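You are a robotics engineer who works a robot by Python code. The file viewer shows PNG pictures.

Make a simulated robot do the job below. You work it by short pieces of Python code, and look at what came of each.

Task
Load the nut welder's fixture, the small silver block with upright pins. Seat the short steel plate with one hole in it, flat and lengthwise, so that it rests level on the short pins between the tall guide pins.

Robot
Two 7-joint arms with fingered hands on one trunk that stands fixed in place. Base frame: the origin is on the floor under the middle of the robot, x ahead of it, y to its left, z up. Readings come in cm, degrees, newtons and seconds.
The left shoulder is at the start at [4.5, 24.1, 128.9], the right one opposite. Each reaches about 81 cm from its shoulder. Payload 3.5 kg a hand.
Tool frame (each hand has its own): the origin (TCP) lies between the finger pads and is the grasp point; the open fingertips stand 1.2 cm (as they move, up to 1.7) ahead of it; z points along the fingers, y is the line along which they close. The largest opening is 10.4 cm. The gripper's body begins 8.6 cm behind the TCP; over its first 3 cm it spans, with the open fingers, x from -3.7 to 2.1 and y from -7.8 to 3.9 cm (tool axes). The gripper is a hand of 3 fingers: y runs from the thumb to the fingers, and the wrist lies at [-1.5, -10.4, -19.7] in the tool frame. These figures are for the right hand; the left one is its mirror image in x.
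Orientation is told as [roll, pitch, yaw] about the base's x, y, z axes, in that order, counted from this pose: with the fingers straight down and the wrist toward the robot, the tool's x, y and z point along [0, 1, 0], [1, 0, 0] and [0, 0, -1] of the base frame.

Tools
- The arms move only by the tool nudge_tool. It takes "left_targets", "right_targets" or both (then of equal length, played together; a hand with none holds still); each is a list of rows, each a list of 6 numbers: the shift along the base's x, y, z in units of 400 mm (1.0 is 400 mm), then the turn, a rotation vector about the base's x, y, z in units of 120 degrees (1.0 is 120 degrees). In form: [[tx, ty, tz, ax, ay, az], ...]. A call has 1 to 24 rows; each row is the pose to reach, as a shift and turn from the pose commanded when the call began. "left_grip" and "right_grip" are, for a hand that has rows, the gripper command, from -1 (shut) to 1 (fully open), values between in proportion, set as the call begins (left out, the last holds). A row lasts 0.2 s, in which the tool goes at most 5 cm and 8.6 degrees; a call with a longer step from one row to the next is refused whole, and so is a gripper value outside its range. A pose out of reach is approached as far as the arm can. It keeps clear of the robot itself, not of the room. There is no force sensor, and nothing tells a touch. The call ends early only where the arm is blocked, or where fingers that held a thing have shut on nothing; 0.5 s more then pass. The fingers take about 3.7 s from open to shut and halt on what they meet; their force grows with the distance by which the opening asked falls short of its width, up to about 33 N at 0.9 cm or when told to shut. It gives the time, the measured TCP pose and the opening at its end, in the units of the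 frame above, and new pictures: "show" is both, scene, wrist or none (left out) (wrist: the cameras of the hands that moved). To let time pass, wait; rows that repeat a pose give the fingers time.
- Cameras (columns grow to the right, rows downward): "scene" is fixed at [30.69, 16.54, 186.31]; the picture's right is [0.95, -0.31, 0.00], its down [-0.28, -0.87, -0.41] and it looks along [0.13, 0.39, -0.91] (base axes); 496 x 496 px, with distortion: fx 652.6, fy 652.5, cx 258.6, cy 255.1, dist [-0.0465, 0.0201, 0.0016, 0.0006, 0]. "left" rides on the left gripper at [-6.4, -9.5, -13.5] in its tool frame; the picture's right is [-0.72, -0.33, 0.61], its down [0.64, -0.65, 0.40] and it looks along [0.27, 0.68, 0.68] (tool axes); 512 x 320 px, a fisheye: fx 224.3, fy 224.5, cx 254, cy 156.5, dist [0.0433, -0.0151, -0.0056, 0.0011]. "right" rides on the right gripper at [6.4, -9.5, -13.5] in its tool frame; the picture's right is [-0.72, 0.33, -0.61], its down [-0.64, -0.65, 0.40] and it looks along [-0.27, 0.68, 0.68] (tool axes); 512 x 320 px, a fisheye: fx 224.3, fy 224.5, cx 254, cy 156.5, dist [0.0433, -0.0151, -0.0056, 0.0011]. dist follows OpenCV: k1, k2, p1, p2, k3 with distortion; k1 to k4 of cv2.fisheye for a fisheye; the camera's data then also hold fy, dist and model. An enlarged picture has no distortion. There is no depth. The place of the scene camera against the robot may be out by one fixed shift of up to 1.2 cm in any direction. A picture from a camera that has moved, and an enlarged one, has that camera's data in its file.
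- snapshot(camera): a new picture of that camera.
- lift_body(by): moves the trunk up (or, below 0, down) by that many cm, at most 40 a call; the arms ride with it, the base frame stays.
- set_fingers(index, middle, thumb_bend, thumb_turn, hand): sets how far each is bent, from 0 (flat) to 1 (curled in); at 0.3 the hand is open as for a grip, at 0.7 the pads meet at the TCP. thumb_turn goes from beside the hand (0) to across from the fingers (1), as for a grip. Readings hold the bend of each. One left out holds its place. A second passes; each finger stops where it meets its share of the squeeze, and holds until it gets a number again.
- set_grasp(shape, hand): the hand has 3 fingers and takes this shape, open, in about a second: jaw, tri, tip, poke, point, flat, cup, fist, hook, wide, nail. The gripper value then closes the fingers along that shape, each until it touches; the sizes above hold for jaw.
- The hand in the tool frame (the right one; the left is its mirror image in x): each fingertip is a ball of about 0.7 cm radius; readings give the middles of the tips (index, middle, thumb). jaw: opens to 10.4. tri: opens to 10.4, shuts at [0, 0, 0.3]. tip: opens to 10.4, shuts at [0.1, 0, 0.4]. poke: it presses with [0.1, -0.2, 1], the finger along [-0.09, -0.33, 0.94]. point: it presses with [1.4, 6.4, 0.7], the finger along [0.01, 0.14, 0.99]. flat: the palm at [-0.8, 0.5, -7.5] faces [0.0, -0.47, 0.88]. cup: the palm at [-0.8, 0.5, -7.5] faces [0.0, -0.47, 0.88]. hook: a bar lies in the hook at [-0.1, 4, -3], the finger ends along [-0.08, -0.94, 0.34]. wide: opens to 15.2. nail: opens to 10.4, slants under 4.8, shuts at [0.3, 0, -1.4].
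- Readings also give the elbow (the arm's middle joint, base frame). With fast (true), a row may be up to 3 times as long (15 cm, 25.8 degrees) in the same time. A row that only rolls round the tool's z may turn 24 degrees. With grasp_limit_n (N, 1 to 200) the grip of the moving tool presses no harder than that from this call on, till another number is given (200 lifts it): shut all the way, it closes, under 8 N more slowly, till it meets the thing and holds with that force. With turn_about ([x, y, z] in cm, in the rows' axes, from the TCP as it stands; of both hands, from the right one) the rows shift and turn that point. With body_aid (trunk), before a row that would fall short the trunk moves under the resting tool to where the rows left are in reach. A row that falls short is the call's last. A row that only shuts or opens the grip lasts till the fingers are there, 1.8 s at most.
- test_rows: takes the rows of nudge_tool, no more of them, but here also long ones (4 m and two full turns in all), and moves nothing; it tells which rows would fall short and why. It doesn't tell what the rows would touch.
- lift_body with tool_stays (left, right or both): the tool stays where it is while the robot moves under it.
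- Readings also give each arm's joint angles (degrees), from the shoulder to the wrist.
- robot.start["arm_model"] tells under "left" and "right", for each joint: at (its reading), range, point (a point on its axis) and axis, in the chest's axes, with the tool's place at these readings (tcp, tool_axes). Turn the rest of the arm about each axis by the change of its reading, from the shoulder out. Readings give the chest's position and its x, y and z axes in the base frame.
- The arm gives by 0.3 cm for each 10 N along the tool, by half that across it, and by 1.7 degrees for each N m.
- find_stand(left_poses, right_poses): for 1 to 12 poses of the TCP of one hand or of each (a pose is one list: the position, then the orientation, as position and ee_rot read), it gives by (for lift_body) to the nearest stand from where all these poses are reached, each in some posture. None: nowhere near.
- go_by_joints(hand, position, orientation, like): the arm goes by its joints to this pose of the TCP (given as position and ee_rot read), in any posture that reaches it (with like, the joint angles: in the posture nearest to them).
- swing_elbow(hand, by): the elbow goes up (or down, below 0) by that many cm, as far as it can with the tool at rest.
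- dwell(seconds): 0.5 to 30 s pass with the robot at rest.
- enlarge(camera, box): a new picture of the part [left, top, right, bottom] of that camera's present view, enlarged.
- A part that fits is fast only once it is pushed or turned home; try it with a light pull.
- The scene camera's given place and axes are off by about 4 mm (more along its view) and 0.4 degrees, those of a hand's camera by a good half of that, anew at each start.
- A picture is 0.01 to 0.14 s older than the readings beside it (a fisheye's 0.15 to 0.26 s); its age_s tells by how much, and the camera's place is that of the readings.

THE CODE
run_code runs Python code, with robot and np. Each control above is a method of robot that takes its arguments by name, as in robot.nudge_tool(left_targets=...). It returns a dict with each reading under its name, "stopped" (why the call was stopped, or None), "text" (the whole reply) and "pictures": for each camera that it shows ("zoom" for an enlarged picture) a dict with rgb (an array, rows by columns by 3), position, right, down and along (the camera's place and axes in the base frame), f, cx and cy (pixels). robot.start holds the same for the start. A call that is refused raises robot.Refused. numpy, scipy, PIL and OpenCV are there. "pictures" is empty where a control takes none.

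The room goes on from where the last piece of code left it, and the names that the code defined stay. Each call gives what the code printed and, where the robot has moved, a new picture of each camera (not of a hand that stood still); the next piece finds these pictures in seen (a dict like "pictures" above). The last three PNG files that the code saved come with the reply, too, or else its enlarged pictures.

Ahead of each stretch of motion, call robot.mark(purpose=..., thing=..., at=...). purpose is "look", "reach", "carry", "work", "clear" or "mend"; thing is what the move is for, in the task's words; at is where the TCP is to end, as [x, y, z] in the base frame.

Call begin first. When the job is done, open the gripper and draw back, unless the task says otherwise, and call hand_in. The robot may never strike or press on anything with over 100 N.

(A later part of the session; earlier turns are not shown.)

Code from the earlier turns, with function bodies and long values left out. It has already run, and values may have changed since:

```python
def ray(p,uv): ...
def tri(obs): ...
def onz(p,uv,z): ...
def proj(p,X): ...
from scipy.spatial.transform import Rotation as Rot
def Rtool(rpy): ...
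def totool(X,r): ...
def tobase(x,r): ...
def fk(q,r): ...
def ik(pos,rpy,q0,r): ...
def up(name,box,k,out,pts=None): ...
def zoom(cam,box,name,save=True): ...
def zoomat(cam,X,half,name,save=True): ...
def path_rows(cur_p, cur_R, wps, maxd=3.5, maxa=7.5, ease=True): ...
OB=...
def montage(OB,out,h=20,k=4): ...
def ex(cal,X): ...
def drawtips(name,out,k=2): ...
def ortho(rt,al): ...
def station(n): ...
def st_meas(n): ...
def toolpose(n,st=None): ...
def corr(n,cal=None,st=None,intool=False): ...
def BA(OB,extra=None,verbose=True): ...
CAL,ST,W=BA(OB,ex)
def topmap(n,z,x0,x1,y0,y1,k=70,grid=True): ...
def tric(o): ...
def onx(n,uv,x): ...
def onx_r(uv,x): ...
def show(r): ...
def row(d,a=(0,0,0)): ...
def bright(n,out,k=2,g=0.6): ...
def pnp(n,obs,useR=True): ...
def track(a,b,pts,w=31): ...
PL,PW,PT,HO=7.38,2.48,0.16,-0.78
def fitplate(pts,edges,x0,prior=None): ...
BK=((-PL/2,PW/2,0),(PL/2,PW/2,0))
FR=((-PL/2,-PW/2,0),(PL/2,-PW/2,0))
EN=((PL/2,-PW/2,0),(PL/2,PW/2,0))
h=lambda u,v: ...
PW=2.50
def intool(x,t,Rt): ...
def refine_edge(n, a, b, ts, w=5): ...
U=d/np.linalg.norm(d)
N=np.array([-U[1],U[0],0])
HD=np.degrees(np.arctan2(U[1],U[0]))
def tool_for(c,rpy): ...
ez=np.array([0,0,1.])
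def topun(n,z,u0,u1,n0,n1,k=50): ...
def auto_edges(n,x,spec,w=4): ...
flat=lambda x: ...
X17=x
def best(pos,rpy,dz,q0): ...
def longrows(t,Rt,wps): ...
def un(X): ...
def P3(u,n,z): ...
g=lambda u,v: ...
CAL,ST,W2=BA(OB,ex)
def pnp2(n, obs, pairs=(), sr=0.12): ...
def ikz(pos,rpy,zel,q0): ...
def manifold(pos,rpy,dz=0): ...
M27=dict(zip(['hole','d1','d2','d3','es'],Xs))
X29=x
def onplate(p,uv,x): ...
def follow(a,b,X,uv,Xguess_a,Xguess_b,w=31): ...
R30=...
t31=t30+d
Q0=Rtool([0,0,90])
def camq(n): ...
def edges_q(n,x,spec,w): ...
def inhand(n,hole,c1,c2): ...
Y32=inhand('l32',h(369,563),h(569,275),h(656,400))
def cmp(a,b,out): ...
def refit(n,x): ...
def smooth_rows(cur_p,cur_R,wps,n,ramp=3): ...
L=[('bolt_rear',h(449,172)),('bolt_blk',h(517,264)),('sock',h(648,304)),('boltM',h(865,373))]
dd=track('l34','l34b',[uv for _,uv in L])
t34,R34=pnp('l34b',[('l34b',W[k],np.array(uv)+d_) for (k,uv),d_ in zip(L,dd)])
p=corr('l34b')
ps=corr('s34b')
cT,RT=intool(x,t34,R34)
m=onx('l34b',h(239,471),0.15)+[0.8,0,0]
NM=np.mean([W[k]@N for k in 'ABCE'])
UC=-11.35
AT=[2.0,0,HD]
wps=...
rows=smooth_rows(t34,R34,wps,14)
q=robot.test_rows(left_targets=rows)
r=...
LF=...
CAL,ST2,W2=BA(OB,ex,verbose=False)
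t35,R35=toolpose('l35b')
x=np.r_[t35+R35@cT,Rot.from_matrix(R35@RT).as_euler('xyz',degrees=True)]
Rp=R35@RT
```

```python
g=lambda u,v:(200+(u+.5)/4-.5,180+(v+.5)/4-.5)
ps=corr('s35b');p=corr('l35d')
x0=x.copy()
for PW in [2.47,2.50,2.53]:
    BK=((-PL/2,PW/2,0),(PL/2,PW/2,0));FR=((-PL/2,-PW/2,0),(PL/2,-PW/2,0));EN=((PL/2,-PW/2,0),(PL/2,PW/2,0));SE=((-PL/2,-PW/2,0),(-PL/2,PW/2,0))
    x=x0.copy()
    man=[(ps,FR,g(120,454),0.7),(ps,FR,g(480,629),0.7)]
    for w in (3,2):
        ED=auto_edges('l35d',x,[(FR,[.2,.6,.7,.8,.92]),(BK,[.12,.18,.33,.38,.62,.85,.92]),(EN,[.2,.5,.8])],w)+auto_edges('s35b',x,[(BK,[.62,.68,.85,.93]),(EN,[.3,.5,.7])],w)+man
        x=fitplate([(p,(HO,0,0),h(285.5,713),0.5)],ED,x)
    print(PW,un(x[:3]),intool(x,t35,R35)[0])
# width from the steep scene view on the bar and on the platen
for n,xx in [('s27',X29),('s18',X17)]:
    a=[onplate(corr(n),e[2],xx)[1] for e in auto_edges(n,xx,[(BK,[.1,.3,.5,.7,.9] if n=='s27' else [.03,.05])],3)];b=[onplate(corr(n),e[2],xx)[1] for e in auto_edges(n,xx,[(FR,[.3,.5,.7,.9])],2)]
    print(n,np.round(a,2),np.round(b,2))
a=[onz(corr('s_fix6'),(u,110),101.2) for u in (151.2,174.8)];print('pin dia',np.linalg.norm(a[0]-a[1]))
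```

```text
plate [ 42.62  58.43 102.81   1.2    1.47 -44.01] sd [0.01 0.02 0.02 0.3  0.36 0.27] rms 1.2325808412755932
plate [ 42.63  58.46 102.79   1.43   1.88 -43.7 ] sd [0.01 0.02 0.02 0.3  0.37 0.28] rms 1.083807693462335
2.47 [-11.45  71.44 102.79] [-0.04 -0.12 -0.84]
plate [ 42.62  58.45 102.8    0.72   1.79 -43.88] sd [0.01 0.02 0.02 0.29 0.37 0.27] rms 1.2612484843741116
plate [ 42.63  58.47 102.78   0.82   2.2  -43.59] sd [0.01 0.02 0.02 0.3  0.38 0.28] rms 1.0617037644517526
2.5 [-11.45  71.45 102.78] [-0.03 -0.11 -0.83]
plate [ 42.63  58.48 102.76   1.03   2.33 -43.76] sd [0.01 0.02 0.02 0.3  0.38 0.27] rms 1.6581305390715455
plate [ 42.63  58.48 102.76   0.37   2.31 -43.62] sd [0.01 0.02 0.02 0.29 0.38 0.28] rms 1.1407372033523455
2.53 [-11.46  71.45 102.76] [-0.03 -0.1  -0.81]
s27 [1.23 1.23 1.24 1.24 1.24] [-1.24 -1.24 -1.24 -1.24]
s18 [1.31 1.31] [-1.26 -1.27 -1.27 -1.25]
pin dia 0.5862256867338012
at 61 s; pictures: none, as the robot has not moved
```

```python
PW=2.48
BK=((-PL/2,PW/2,0),(PL/2,PW/2,0));FR=((-PL/2,-PW/2,0),(PL/2,-PW/2,0));EN=((PL/2,-PW/2,0),(PL/2,PW/2,0));SE=((-PL/2,-PW/2,0),(-PL/2,PW/2,0))
def resid(ED,x):
    Rp=Rot.from_euler('xyz',x[3:],degrees=True).as_matrix();o=[]
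    for p,(Xa,Xb),uv,s in ED:
        a=proj(p,x[:3]+Rp@np.array(Xa));b=proj(p,x[:3]+Rp@np.array(Xb));d=(b-a)/np.linalg.norm(b-a);e=np.array(uv)-a;o.append(d[0]*e[1]-d[1]*e[0])
    return np.array(o)
print(resid(ED,x))
t32,R32=pnp('l32',[('l32',M27['d3'],h(622,622))])
xs=fitplate([(corr('s32'),(PL/2,PW/2,0),h(696,541),1),(corr('s32'),(PL/2,-PW/2,0),h(633,699),1),(corr('s32'),(-PL/2,PW/2,0),h(226,338),1)],[],np.r_[t32+ez,0,0,-43],lambda y:[(y[2]-t32[2]-1)/0.01,(y[3]+1)/0.1,(y[4]+3)/0.1])
for w in (3,2):
    E=auto_edges('s32',xs,[(BK,[.04,.05,.88,.92,.95]),(FR,[.87,.91,.95]),(EN,[.2,.5,.8]),(SE,[.7,.85])],w)
    xs=fitplate([],E,xs,lambda y:[(y[2]-t32[2]-1)/0.01,(y[3]+1)/0.1,(y[4]+3)/0.1])
print('in hand from scene',Rot.from_matrix(Q0@intool(xs,t32,R32)[1]).as_euler('xyz',degrees=True),intool(xs,t32,R32)[0],'left only',Y32)
y=Y32.copy()
y=fitplate([(camq('l35d'),(HO,0,0),h(285.5,713),0.5),(camq('l35d'),(PL/2,PW/2,0),h(702,126),1),(camq('l35d'),(PL/2,-PW/2,0),h(884,405),1)],[],y,lambda v:[v[3]/3])
for w in (3,2):
    E=edges_q('l35d',y,[(FR,[.2,.6,.7,.8,.92]),(BK,[.12,.18,.33,.38,.62,.85,.92]),(EN,[.2,.5,.8])],w)
    y=fitplate([(camq('l35d'),(HO,0,0),h(285.5,713),0.5)],E,y)
print(resid(E,y))
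Rw=R35@Q0.T@Rot.from_euler('xyz',y[3:],degrees=True).as_matrix();xl=np.r_[t35+R35@Q0.T@y[:3],Rot.from_matrix(Rw).as_euler('xyz',degrees=True)];print('left only',un(xl[:3]),xl[3:])
Es=auto_edges('s35b',xl,[(BK,[.62,.68,.85,.93]),(EN,[.3,.5,.7])],3)+[(ps,FR,g(120,454),1),(ps,FR,g(480,629),1)];print(resid(Es,xl))
up('l35d',[0,0,512,512],2,'t1',[e[2] for e in E])
```

```text
[ 0.67 -0.21 -0.04  1.63  0.33  0.31 -0.37  0.05  0.35 -0.12 -0.33 -0.75
 -1.38 -0.12  1.65 -0.23 -0.18  0.7   0.76  0.79  1.05  1.57 -2.98 -0.28]
pnp [50.36 31.91 80.75] [-0.11  0.16  0.09 -0.    0.   -0.  ] [-0.23  0.07]
plate [ 50.35  31.67  81.75  -1.    -3.   -42.56] sd [0.02 0.02 0.01 0.1  0.1  0.27] rms 0.3461767572731282
plate [ 50.36  31.66  81.75  -1.    -3.   -42.71] sd [0.01 0.01 0.01 0.1  0.1  0.22] rms 0.2584230168534575
plate [ 50.36  31.66  81.75  -1.    -3.   -42.68] sd [0.01 0.01 0.01 0.1  0.1  0.22] rms 0.2749936837259226
in hand from scene [-2.3  -3.02  2.4 ] [-0.17 -0.15 -1.  ] left only [ 0.1  -0.14  1.01 -2.79 -3.14  2.72]
plate [ 0.12 -0.27  1.03 -1.56 -3.77  0.74] sd [0.02 0.03 0.04 0.62 0.45 0.31] rms 0.20093002021919482
plate [ 0.12 -0.27  1.03 -1.15 -3.93  0.98] sd [0.03 0.04 0.06 0.4  0.64 0.48] rms 0.6917590470623538
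plate [ 0.11 -0.25  1.02 -0.93 -3.64  1.11] sd [0.02 0.04 0.05 0.4  0.64 0.49] rms 0.505408739577187
[ 1.15 -0.56 -0.37 -0.18  0.25  0.51  0.22 -0.9  -0.69 -0.14  0.41  0.59
 -0.22 -0.25  0.45]
left only [-11.36  71.3  102.96] [  0.09  -0.39 -45.44]
[ 2.   -0.25 -2.5  -2.5   0.75  0.75  1.   -5.09 -3.48]
at 61 s; pictures: t1.png
```

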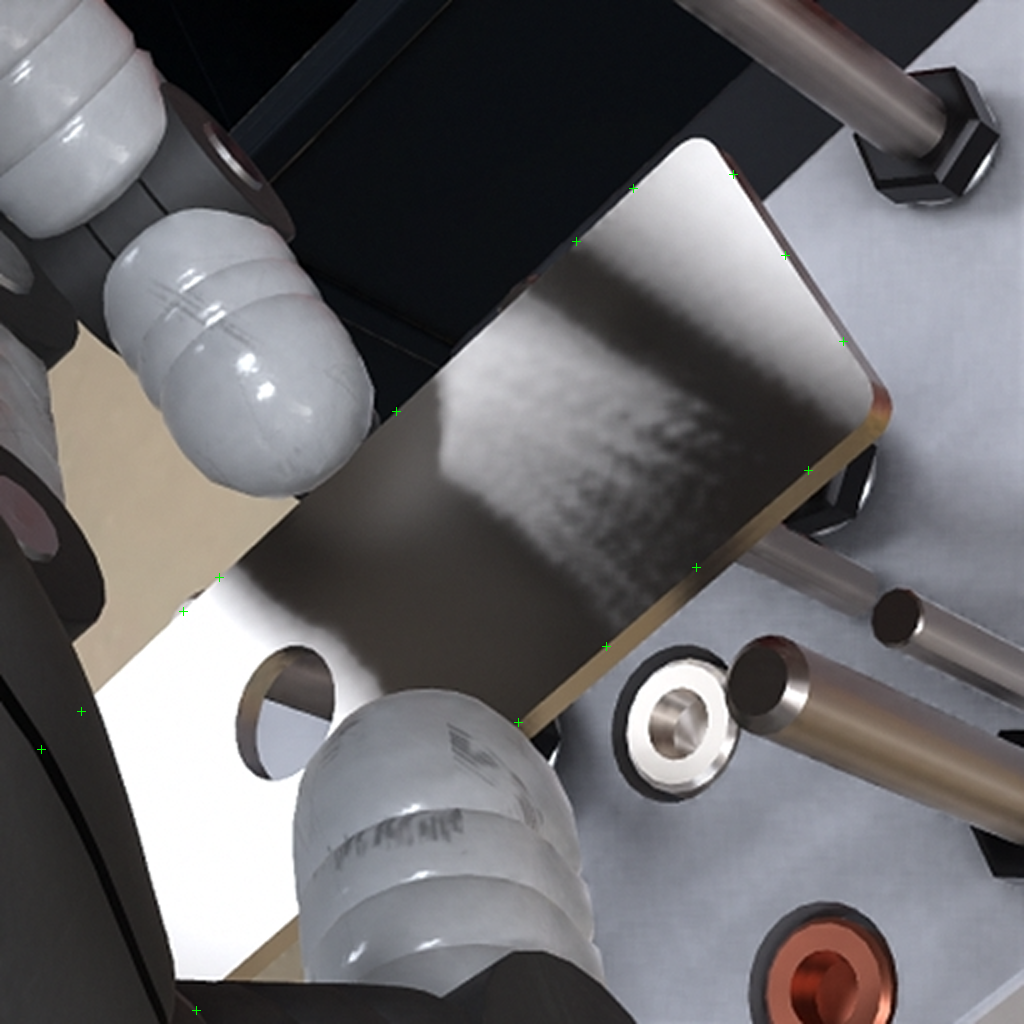

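```python
robot.mark(purpose='carry',thing='short steel plate with one hole',at=[float(a) for a in t35-0.04*N-0.85*ez])
r=robot.nudge_tool(left_targets=[row(-0.04*N-z*ez,[0,0,-0.5]) for z in [0.15,0.4,0.65,0.85]]);show(r)
zoomat('scene',P3(UC,NM,102),41,'s36',False);bright('s36','t3',g=0.9)
zoom('left',[225,155,285,215],'l36_tip',False);cmp('l35_tip','l36_tip','t1')
zoom('left',[190,110,350,270],'l36',False);bright('l36','t2',g=0.8)
```

```text
stopped None
time 61.7
left_position [42.63, 58.52, 101.09]
left_ee_rot [3.3, -1.0, 42.8]
left_width 1.88
left_bend [0.72, 0.99, 0.5, 1.0]
left_fingertips [[-0.33, 1.63, -1.41], [0.93, -0.27, -5.55], [-0.25, -1.98, -1.47]]
left_joint angles [3.5, 78.9, 44.6, 109.0, 56.5, -102.4, 41.2]
at 62 s; pictures: scene, left, t3.png, t1.png, t2.png
```

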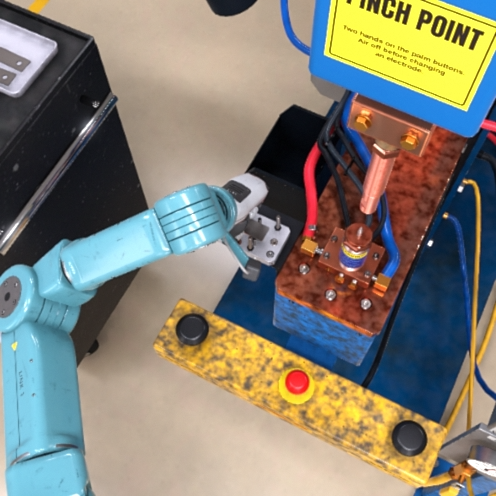

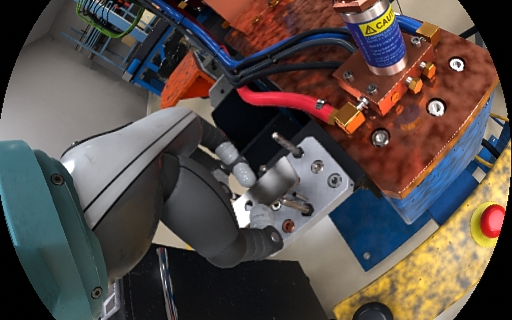

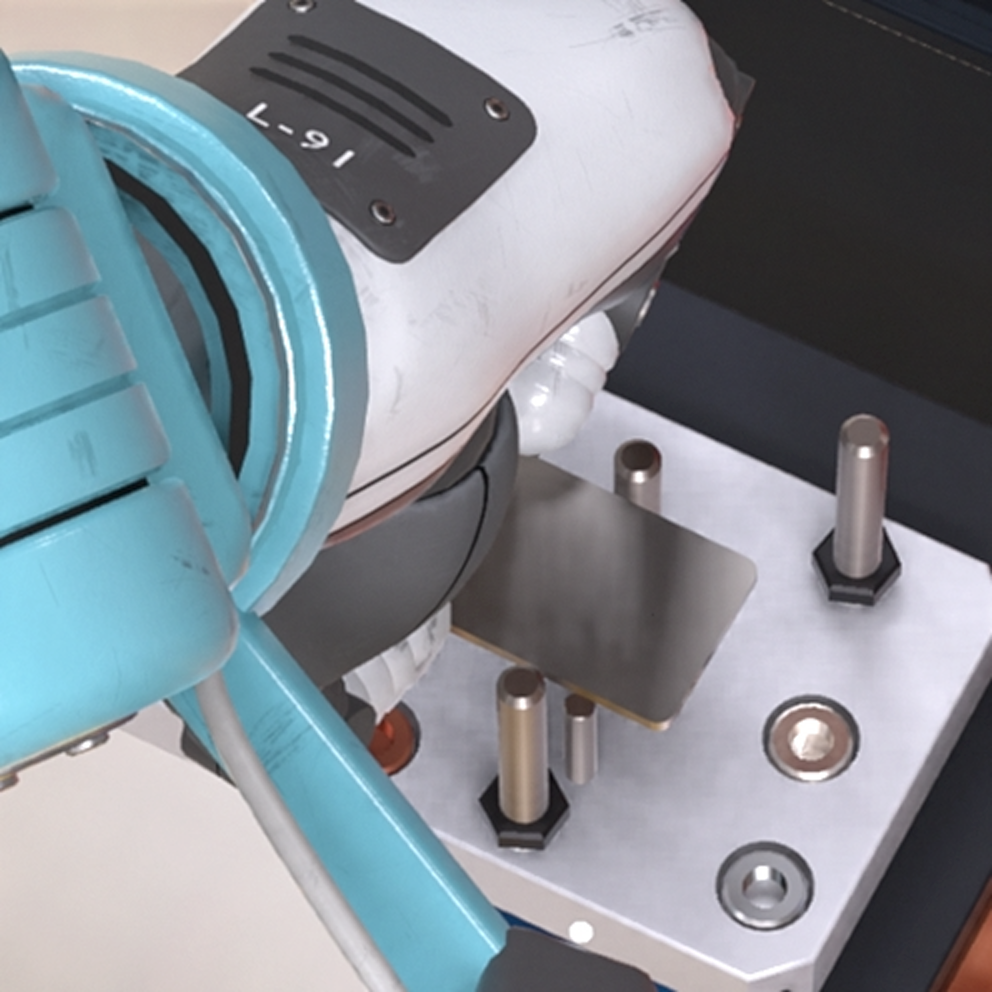

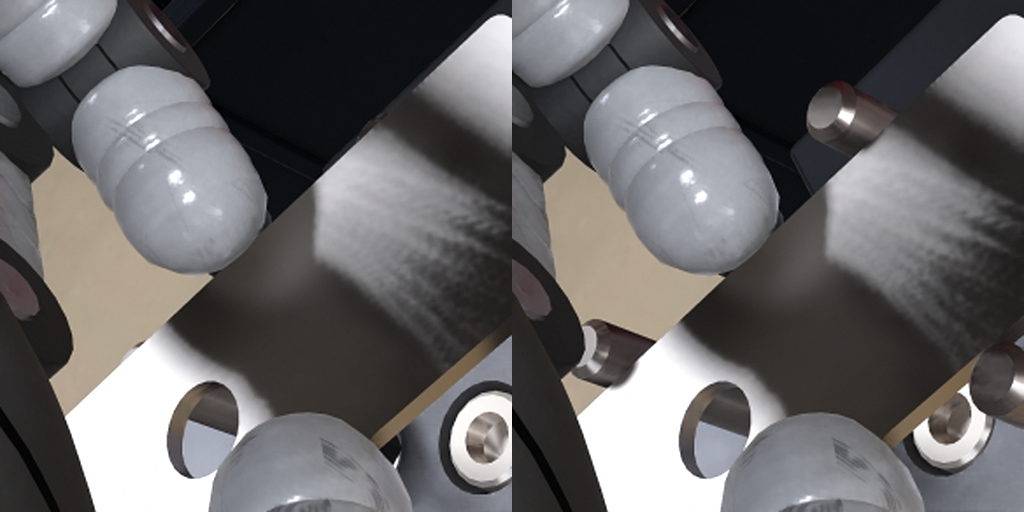

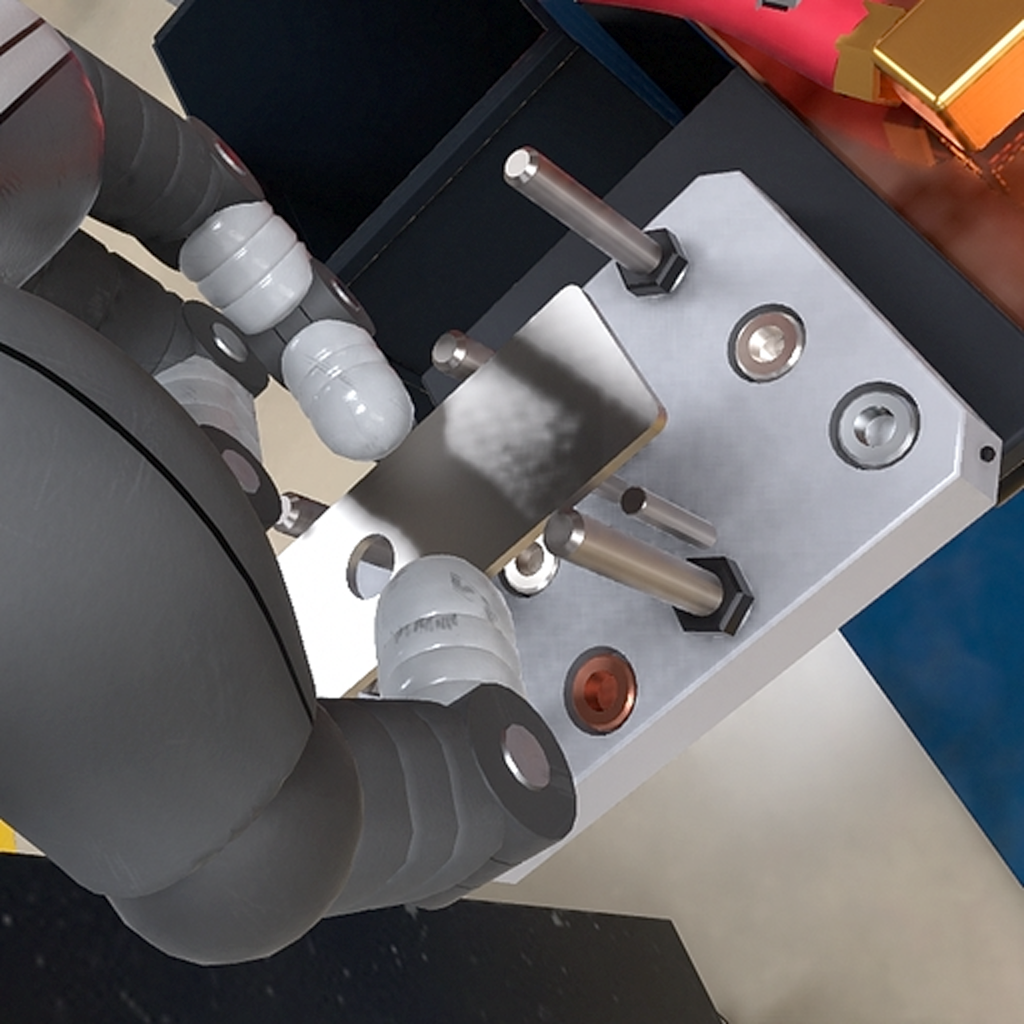

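```python
zoom('left',[190,110,350,270],'l36b',False)
LF={'D':h(516,163),'C':h(446,353),'E':h(559,533),'s3':h(633,501),'w2':h(766,343),'g':h(875,425),'red':h(601,690),'dot':h(987,454)}
dd=track('l36','l36b',list(LF.values()),w=15);print(dd.mean(0))
t36,R36=pnp('l36b',[('l36b',W[k],np.array(uv)+d_) for (k,uv),d_ in zip(LF.items(),dd)])
cT=np.array([-0.07,-0.17,-0.91]);c=un(t36+R36@cT);print(c,Rot.from_matrix(R36@RT).as_euler('xyz',degrees=True))
Xb,e=tric([('s_bin',(73,357)),('l3_el',(92,343))]);print('bin',un(Xb),e)
print('shelf back',un(onz(corr('s_fix6'),(272,13),97.2)))
dz=c[2]-(100.28+0.17)-0.28;print(dz)
if 1.0<dz<1.5 and un(Xb)[1]>78.2:
    d=(NM-c[1])*N*0.7+(UC-c[0])*U
    robot.mark(purpose='carry',thing='short steel plate with one hole',at=[float(a) for a in t36+d-dz*ez])
    r=robot.nudge_tool(left_targets=[row(d*min(1,2*s)-dz*s*ez) for s in [0.2,0.5,0.8,1]]);show(r)
    zoomat('scene',P3(UC,NM,102),41,'s37',False);bright('s37','t3',g=0.9)
    zoom('left',[205,150,285,230],'l37_tip',False);bright('l37_tip','t1',g=0.7)
    zoom('left',[190,110,350,270],'l37',False);bright('l37','t2',g=0.8)
```

```text
[-0. -0.]
pnp [ 42.67  58.56 101.15] [-0.01  0.14 -0.02  0.02  0.09 -0.04] [ 0.89  0.6  -0.51 -2.01  0.31 -1.36  0.14  0.45  0.04  0.6  -0.57  0.73
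 -0.35  0.83 -0.07  0.42]
[-11.37  71.35 102.05] [  1.6    0.23 -45.83]
bin [-17.15  83.29  94.96] [1.14, 1.14]
shelf back [-12.43  77.82  97.2 ]
1.3219857093248362
stopped None
time 62.7
left_position [42.66, 58.5, 99.78]
left_ee_rot [3.3, -0.9, 42.8]
left_width 1.88
left_bend [0.72, 0.99, 0.5, 1.0]
left_fingertips [[-0.33, 1.63, -1.41], [0.93, -0.27, -5.55], [-0.25, -1.98, -1.47]]
left_joint angles [2.8, 76.9, 44.3, 110.0, 55.0, -101.8, 41.1]
at 63 s; pictures: scene, left, t3.png, t1.png, t2.png
```

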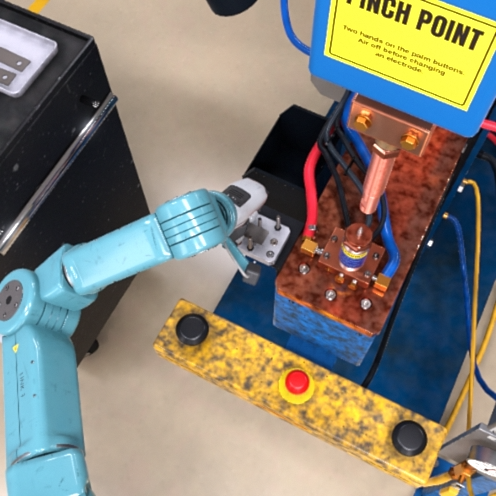

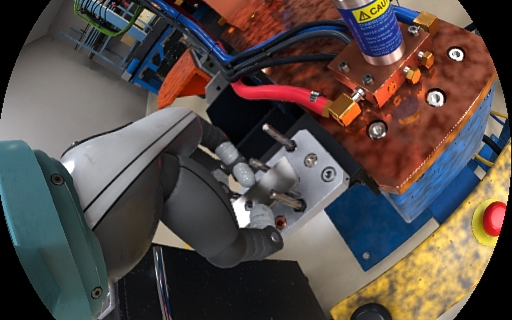

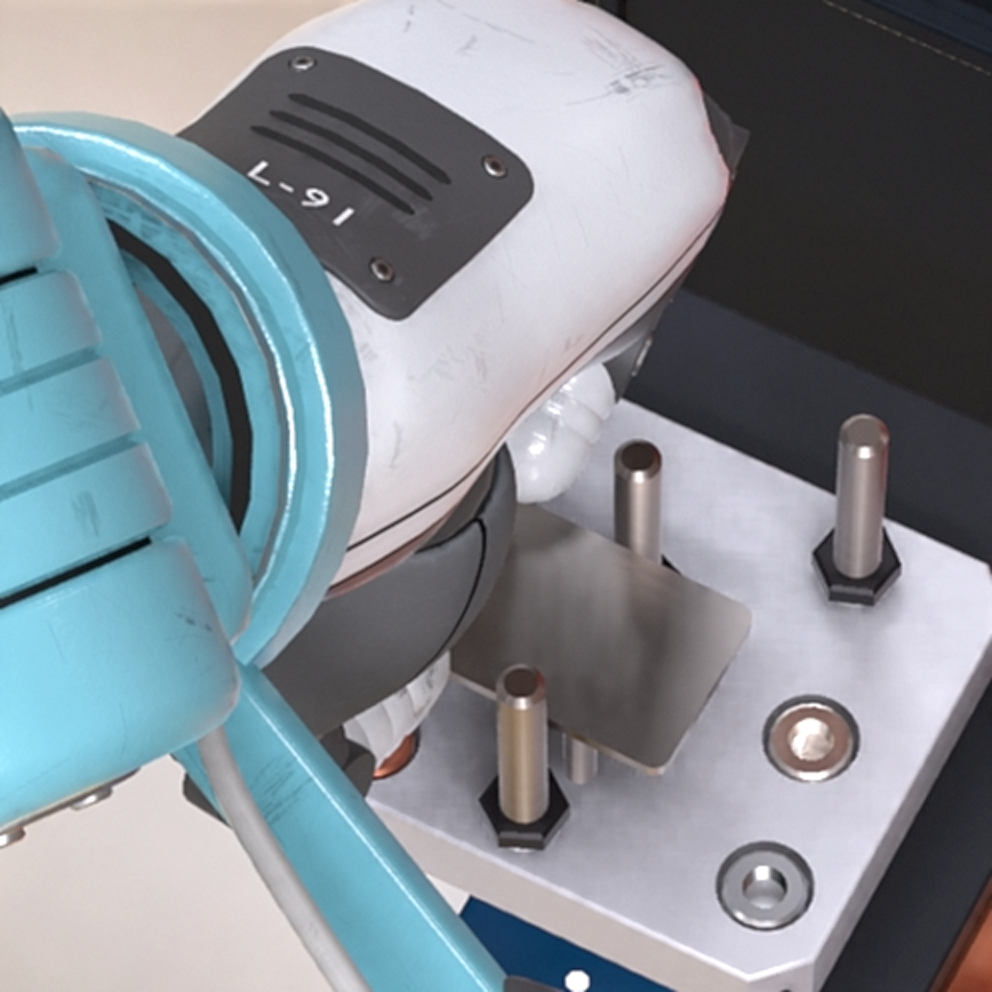

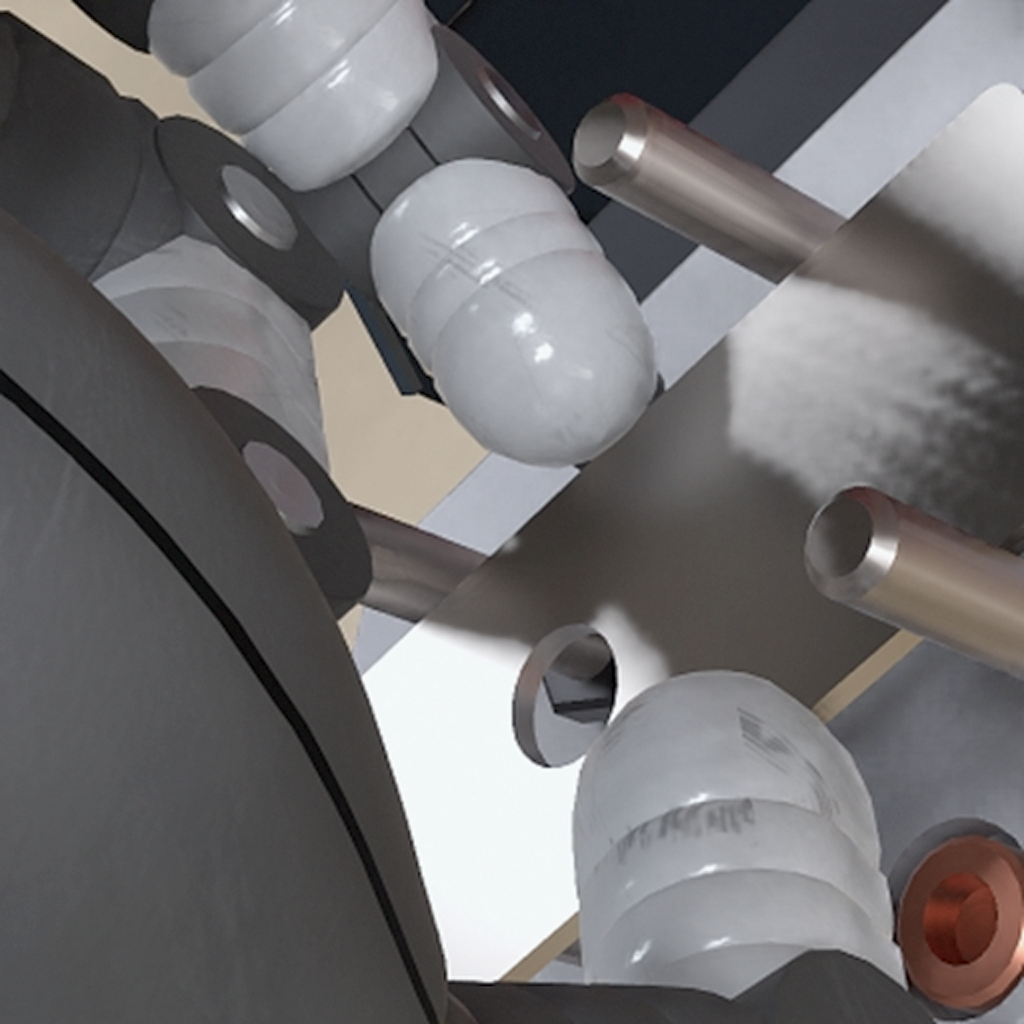

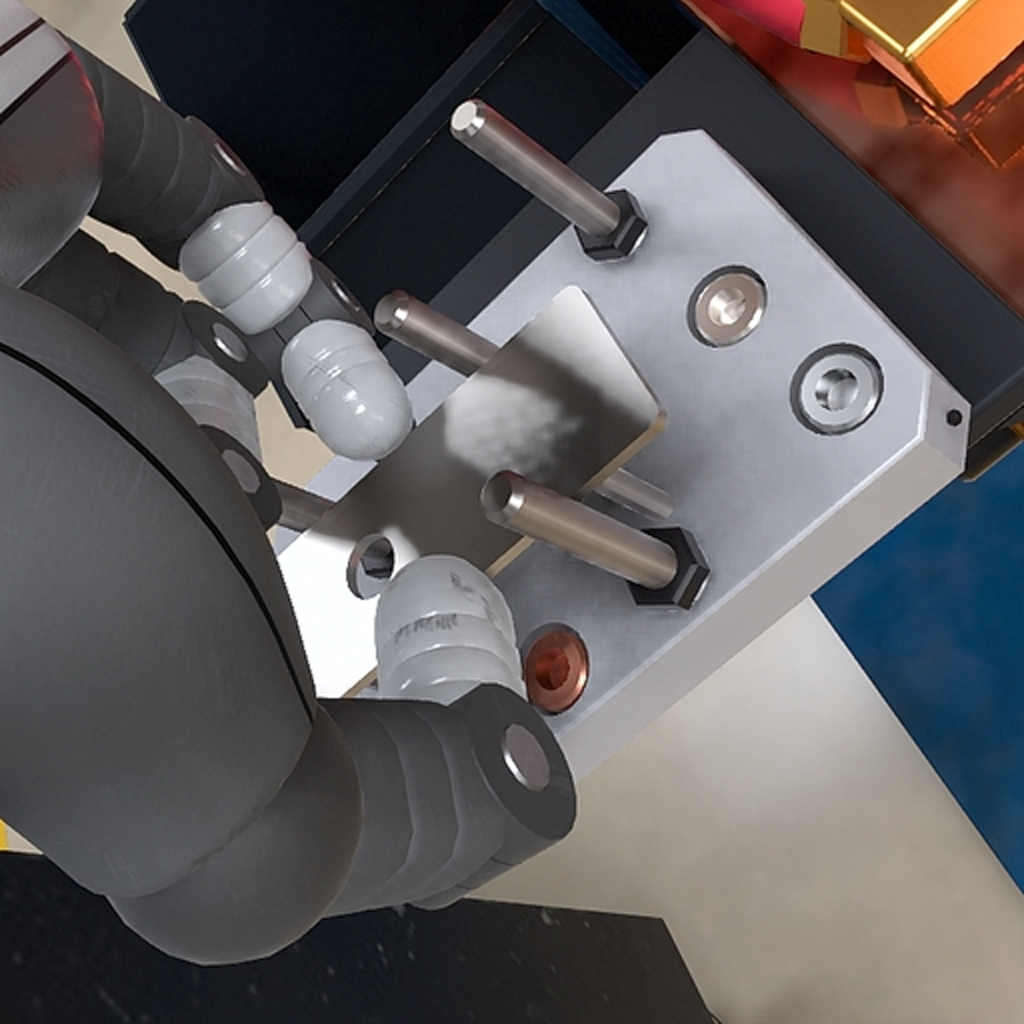

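```python
robot.mark(purpose='carry',thing='short steel plate with one hole',at=[42.72,58.5,99.6])
r=robot.nudge_tool(left_targets=[row(0.05*U-0.22*ez)]);show(r)
zoom('left',[205,150,285,230],'l38_tip',False)
robot.mark(purpose='clear',thing='short steel plate with one hole',at=[42.72,58.5,99.6])
r=robot.nudge_tool(left_targets=[row([0,0,0])],left_grip=2*3.7/10.4-1);show(r)
zoomat('scene',P3(UC,NM,102),41,'s39',False);bright('s39','t3',g=0.9)
zoom('left',[205,150,285,230],'l39_tip',False);cmp('l38_tip','l39_tip','t1')
zoom('left',[190,110,350,270],'l39',False);bright('l39','t2',g=0.8)
```

```text
stopped None
time 63.4
left_position [42.66, 58.55, 99.63]
left_ee_rot [3.3, -1.0, 42.8]
left_width 1.88
left_bend [0.72, 0.99, 0.5, 1.0]
left_fingertips [[-0.33, 1.63, -1.41], [0.93, -0.27, -5.55], [-0.25, -1.98, -1.47]]
left_joint angles [2.8, 76.9, 44.1, 110.1, 54.9, -101.5, 41.3]
stopped None
time 64.8
left_position [42.8, 58.42, 99.7]
left_ee_rot [3.4, -1.1, 42.7]
left_width 3.62
left_bend [0.67, 0.93, 0.46, 1.0]
left_fingertips [[-0.16, 2.5, -1.24], [0.91, -0.4, -4.69], [-0.13, -2.6, -1.47]]
left_joint angles [2.8, 77.0, 44.0, 110.2, 54.9, -101.5, 41.4]
at 65 s; pictures: scene, left, t3.png, t1.png, t2.png
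```

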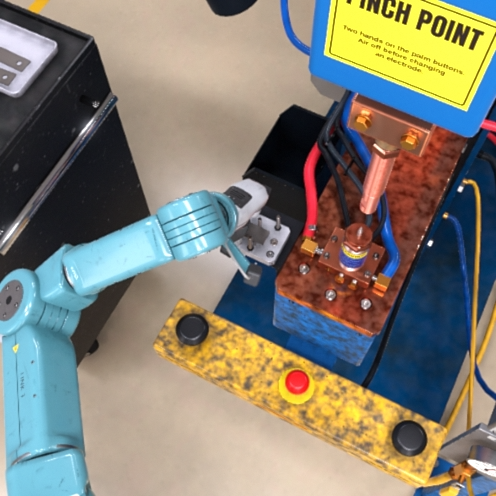

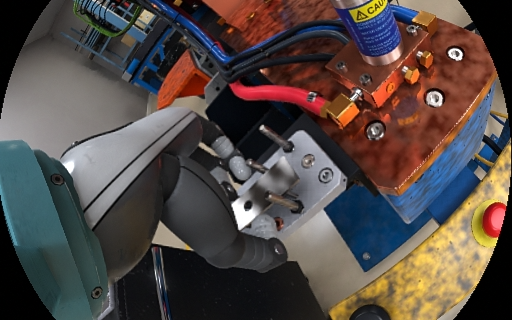

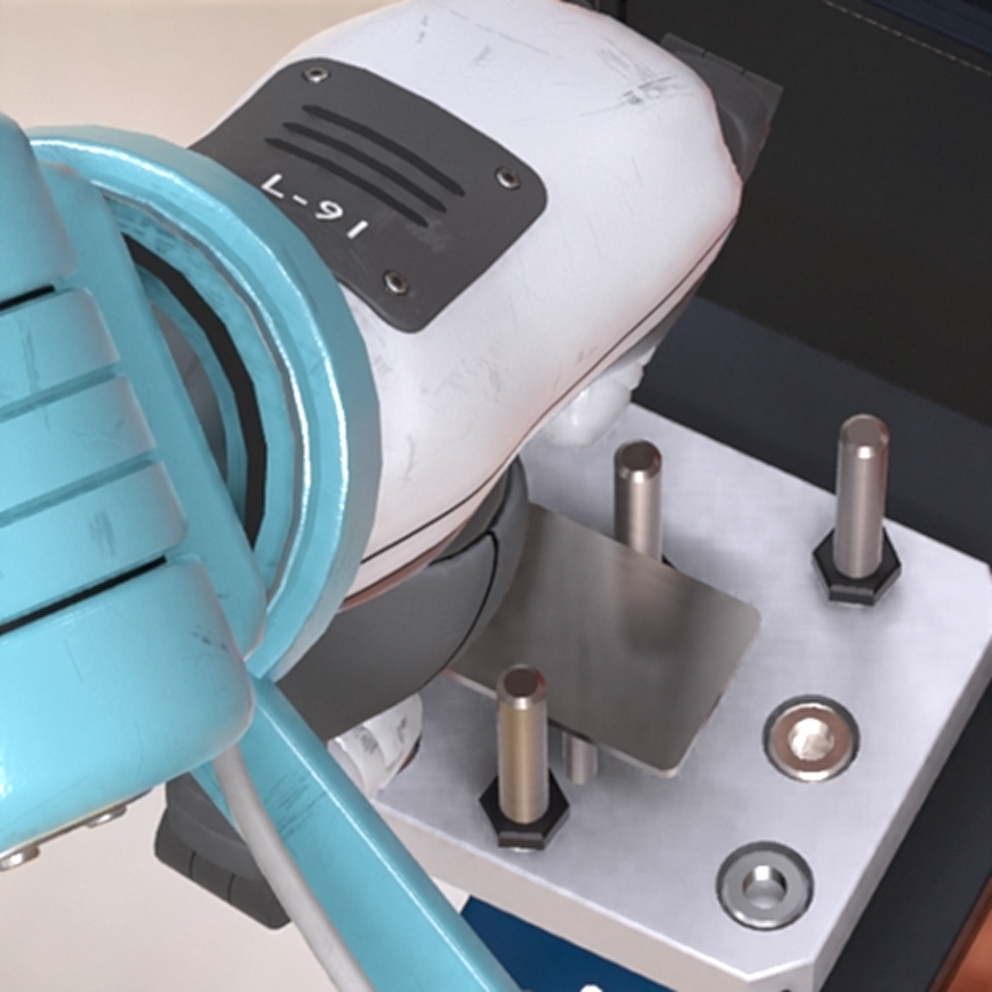

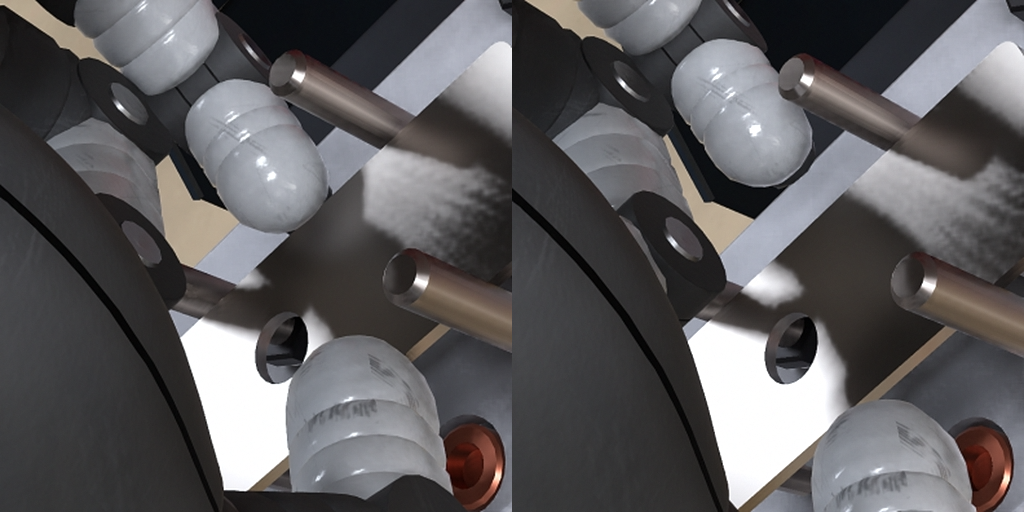

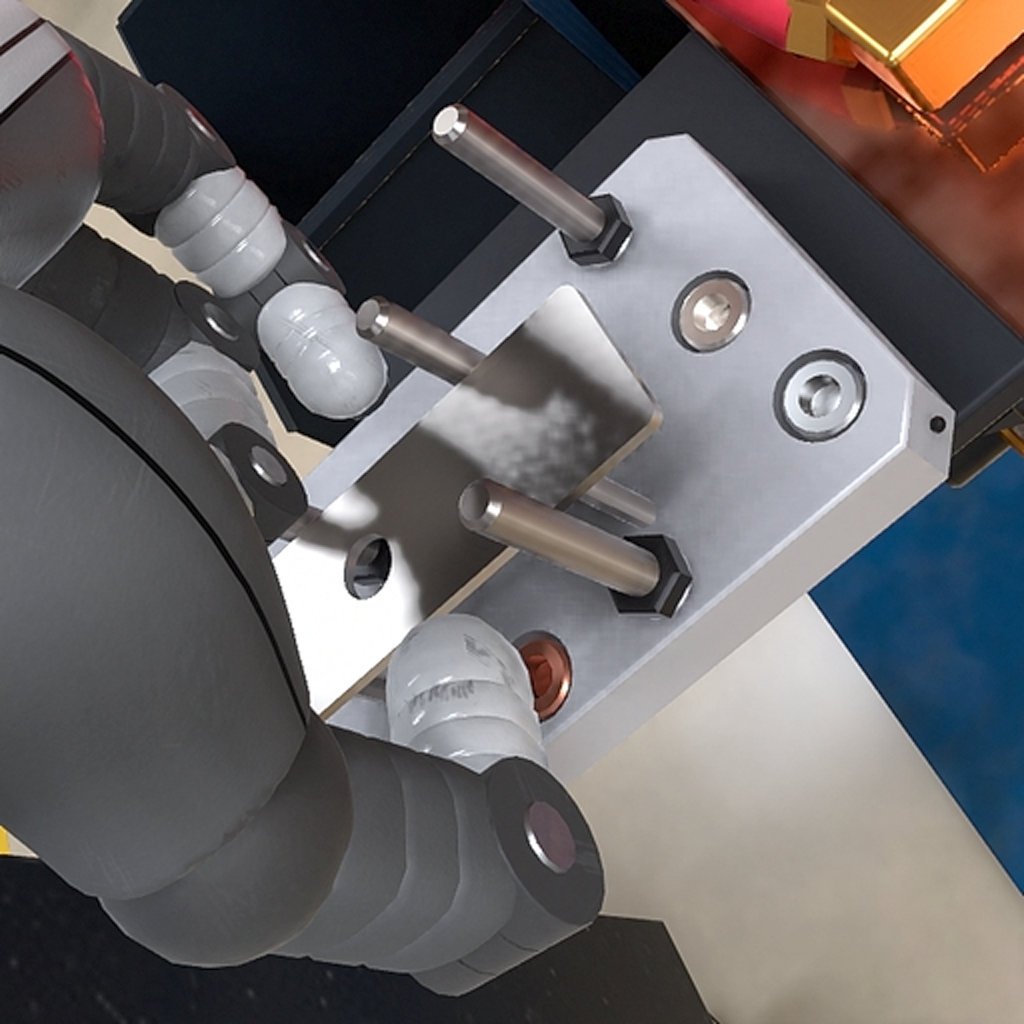

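```python
t39,R39=toolpose('l39')
wps=[(t39+4*ez,R39),(t39+7*ez-3*N,[2,-6,40]),(np.array([33,51,109.]),[0,-15,30])]
rows=path_rows(t39,R39,wps,maxd=2.2,maxa=5)
q=robot.test_rows(left_targets=rows);print(len(rows),q['text']);print(np.array(rows)[:4,:3]*40)
if 'every row is in reach' in q['text']:
    robot.mark(purpose='clear',thing='short steel plate with one hole',at=[33,51,109])
    r=robot.nudge_tool(left_targets=rows,left_grip=1);show(r)
    zoomat('scene',P3(UC,NM,101),41,'s40',False);bright('s40','t3',g=1.0)
    zoomat('left',P3(UC,NM,100.5),55,'l40',False);bright('l40','t2',g=0.8)
    zoom('right',[190,0,340,150],'panel2')
```

```text
10 every row is in reach
left fingertips at the last pose, as now bent (base frame): [[34.8, 52.1, 110.7], [31.0, 51.2, 113.2], [30.4, 49.7, 109.5]]
[[ 0.    0.    1.26]
 [ 0.    0.    2.84]
 [-0.07 -0.07  4.49]
 [-1.11 -1.15  6.16]]
stopped None
time 67.3
left_position [33.05, 51.14, 108.85]
left_ee_rot [-0.3, -15.4, 29.9]
left_width 9.08
left_bend [0.32, 0.93, 0.34, 0.97]
left_fingertips [[-0.11, 5.79, 0.22], [0.91, -0.4, -4.69], [-0.06, -5.85, 0.17]]
left_joint angles [-3.8, 68.7, 83.1, 134.1, 71.5, -115.0, 35.0]
at 69 s; pictures: scene, left, t3.png, t2.png, panel2.png
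```

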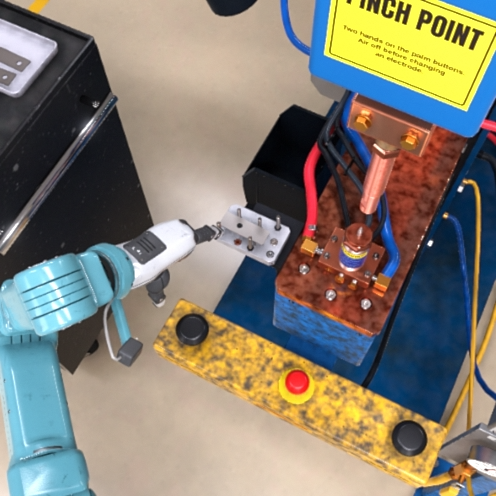

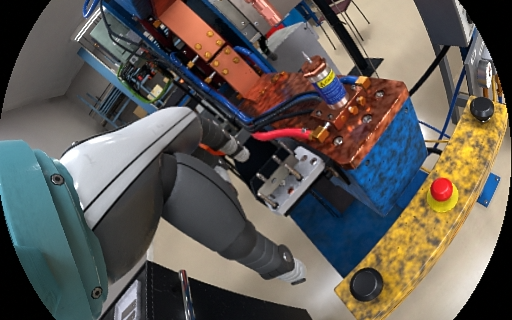

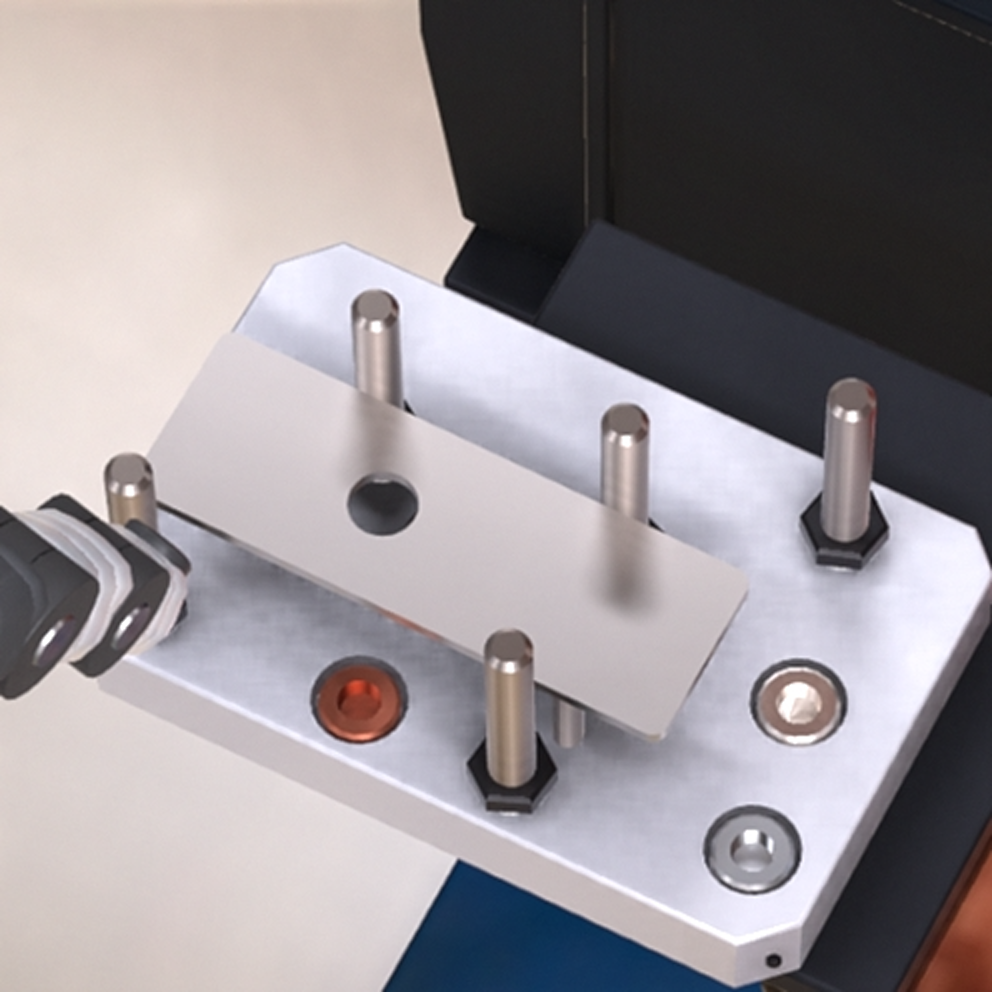

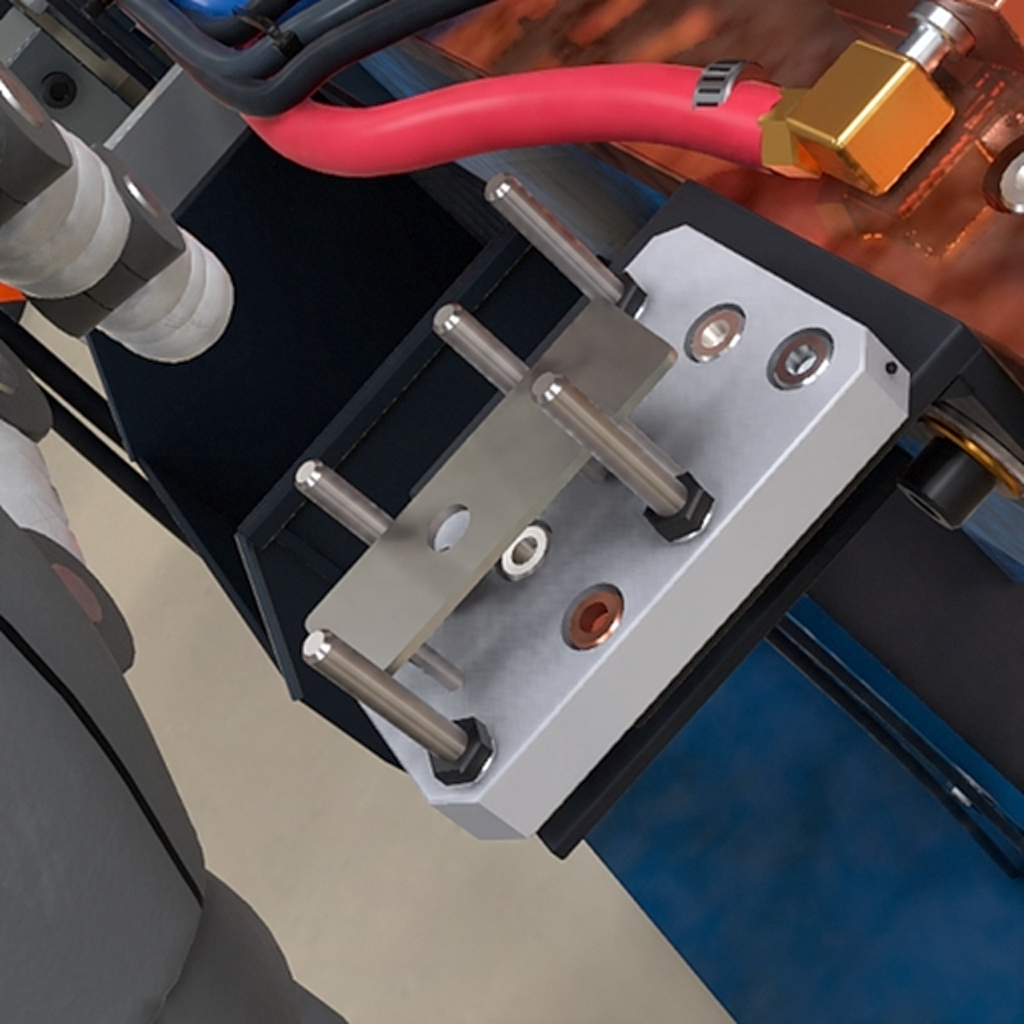

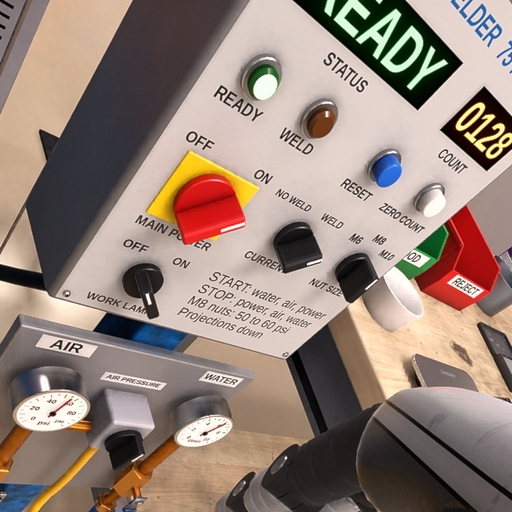

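```python
LF={'A':h(316,647),'B':h(307,474),'C':h(445,319),'D':h(496,188),'E':h(543,388),'w2':h(715,333),'g':h(799,358),'red':h(592,616),'dot':h(891,368)}
t40,R40=pnp('l40',[('l40',W[k],uv) for k,uv in LF.items()])
HH=[('l40',h(449,528)),('s40',h(383,504))]
x=np.r_[tric(HH)[0]-HO*U,0,0,HD-0.5]
for w in (3,2):
    ED=auto_edges('l40',x,[(BK,[.08,.15,.5,.58,.85,.92]),(SE,[.8,.9]),(EN,[.2,.4])],w)+auto_edges('s40',x,[(BK,[.08,.2,.45,.6,.9]),(SE,[.5,.7]),(EN,[.4,.7]),(FR,[.1,.15,.8,.85])],w)
    x=fitplate([(corr(n),(HO,0,0),uv,0.7) for n,uv in HH],ED,x)
print('plate centre',un(x[:3]),'roll,pitch,heading error',x[3:]-[0,0,HD],'short pin tops',W['s1'][2],W['s3'][2],'slot middle',NM)
print('index tip to plate centre',np.linalg.norm(t40+R40@np.array(r['left_fingertips'][0])-x[:3]))
```

```text
pnp [ 32.96  51.2  108.88] [-0.06  0.05 -0.1   0.03  0.06 -0.  ] [-0.19 -1.33  0.03  0.27 -0.47 -0.02  0.13 -0.57  0.61 -0.42 -0.18  0.53
  0.38  0.95  0.39  1.03 -0.71 -0.17]
plate [ 42.69  58.34 100.61   1.6    0.3  -45.51] sd [0.01 0.01 0.03 0.83 0.44 0.31] rms 0.3795503544572224
plate [ 42.69  58.34 100.61   1.48   0.27 -45.52] sd [0.01 0.01 0.03 0.83 0.44 0.31] rms 0.36571345117108267
plate centre [-11.32  71.4  100.61] roll,pitch,heading error [ 1.48  0.27 -0.32] short pin tops 100.33997919984664 100.20514610854308 slot middle 71.36494526310392
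index tip to plate centre 11.582035557276
at 69 s; pictures: none, as the robot has not moved
```

Request:
hand_in()

```text
Handed in.
```

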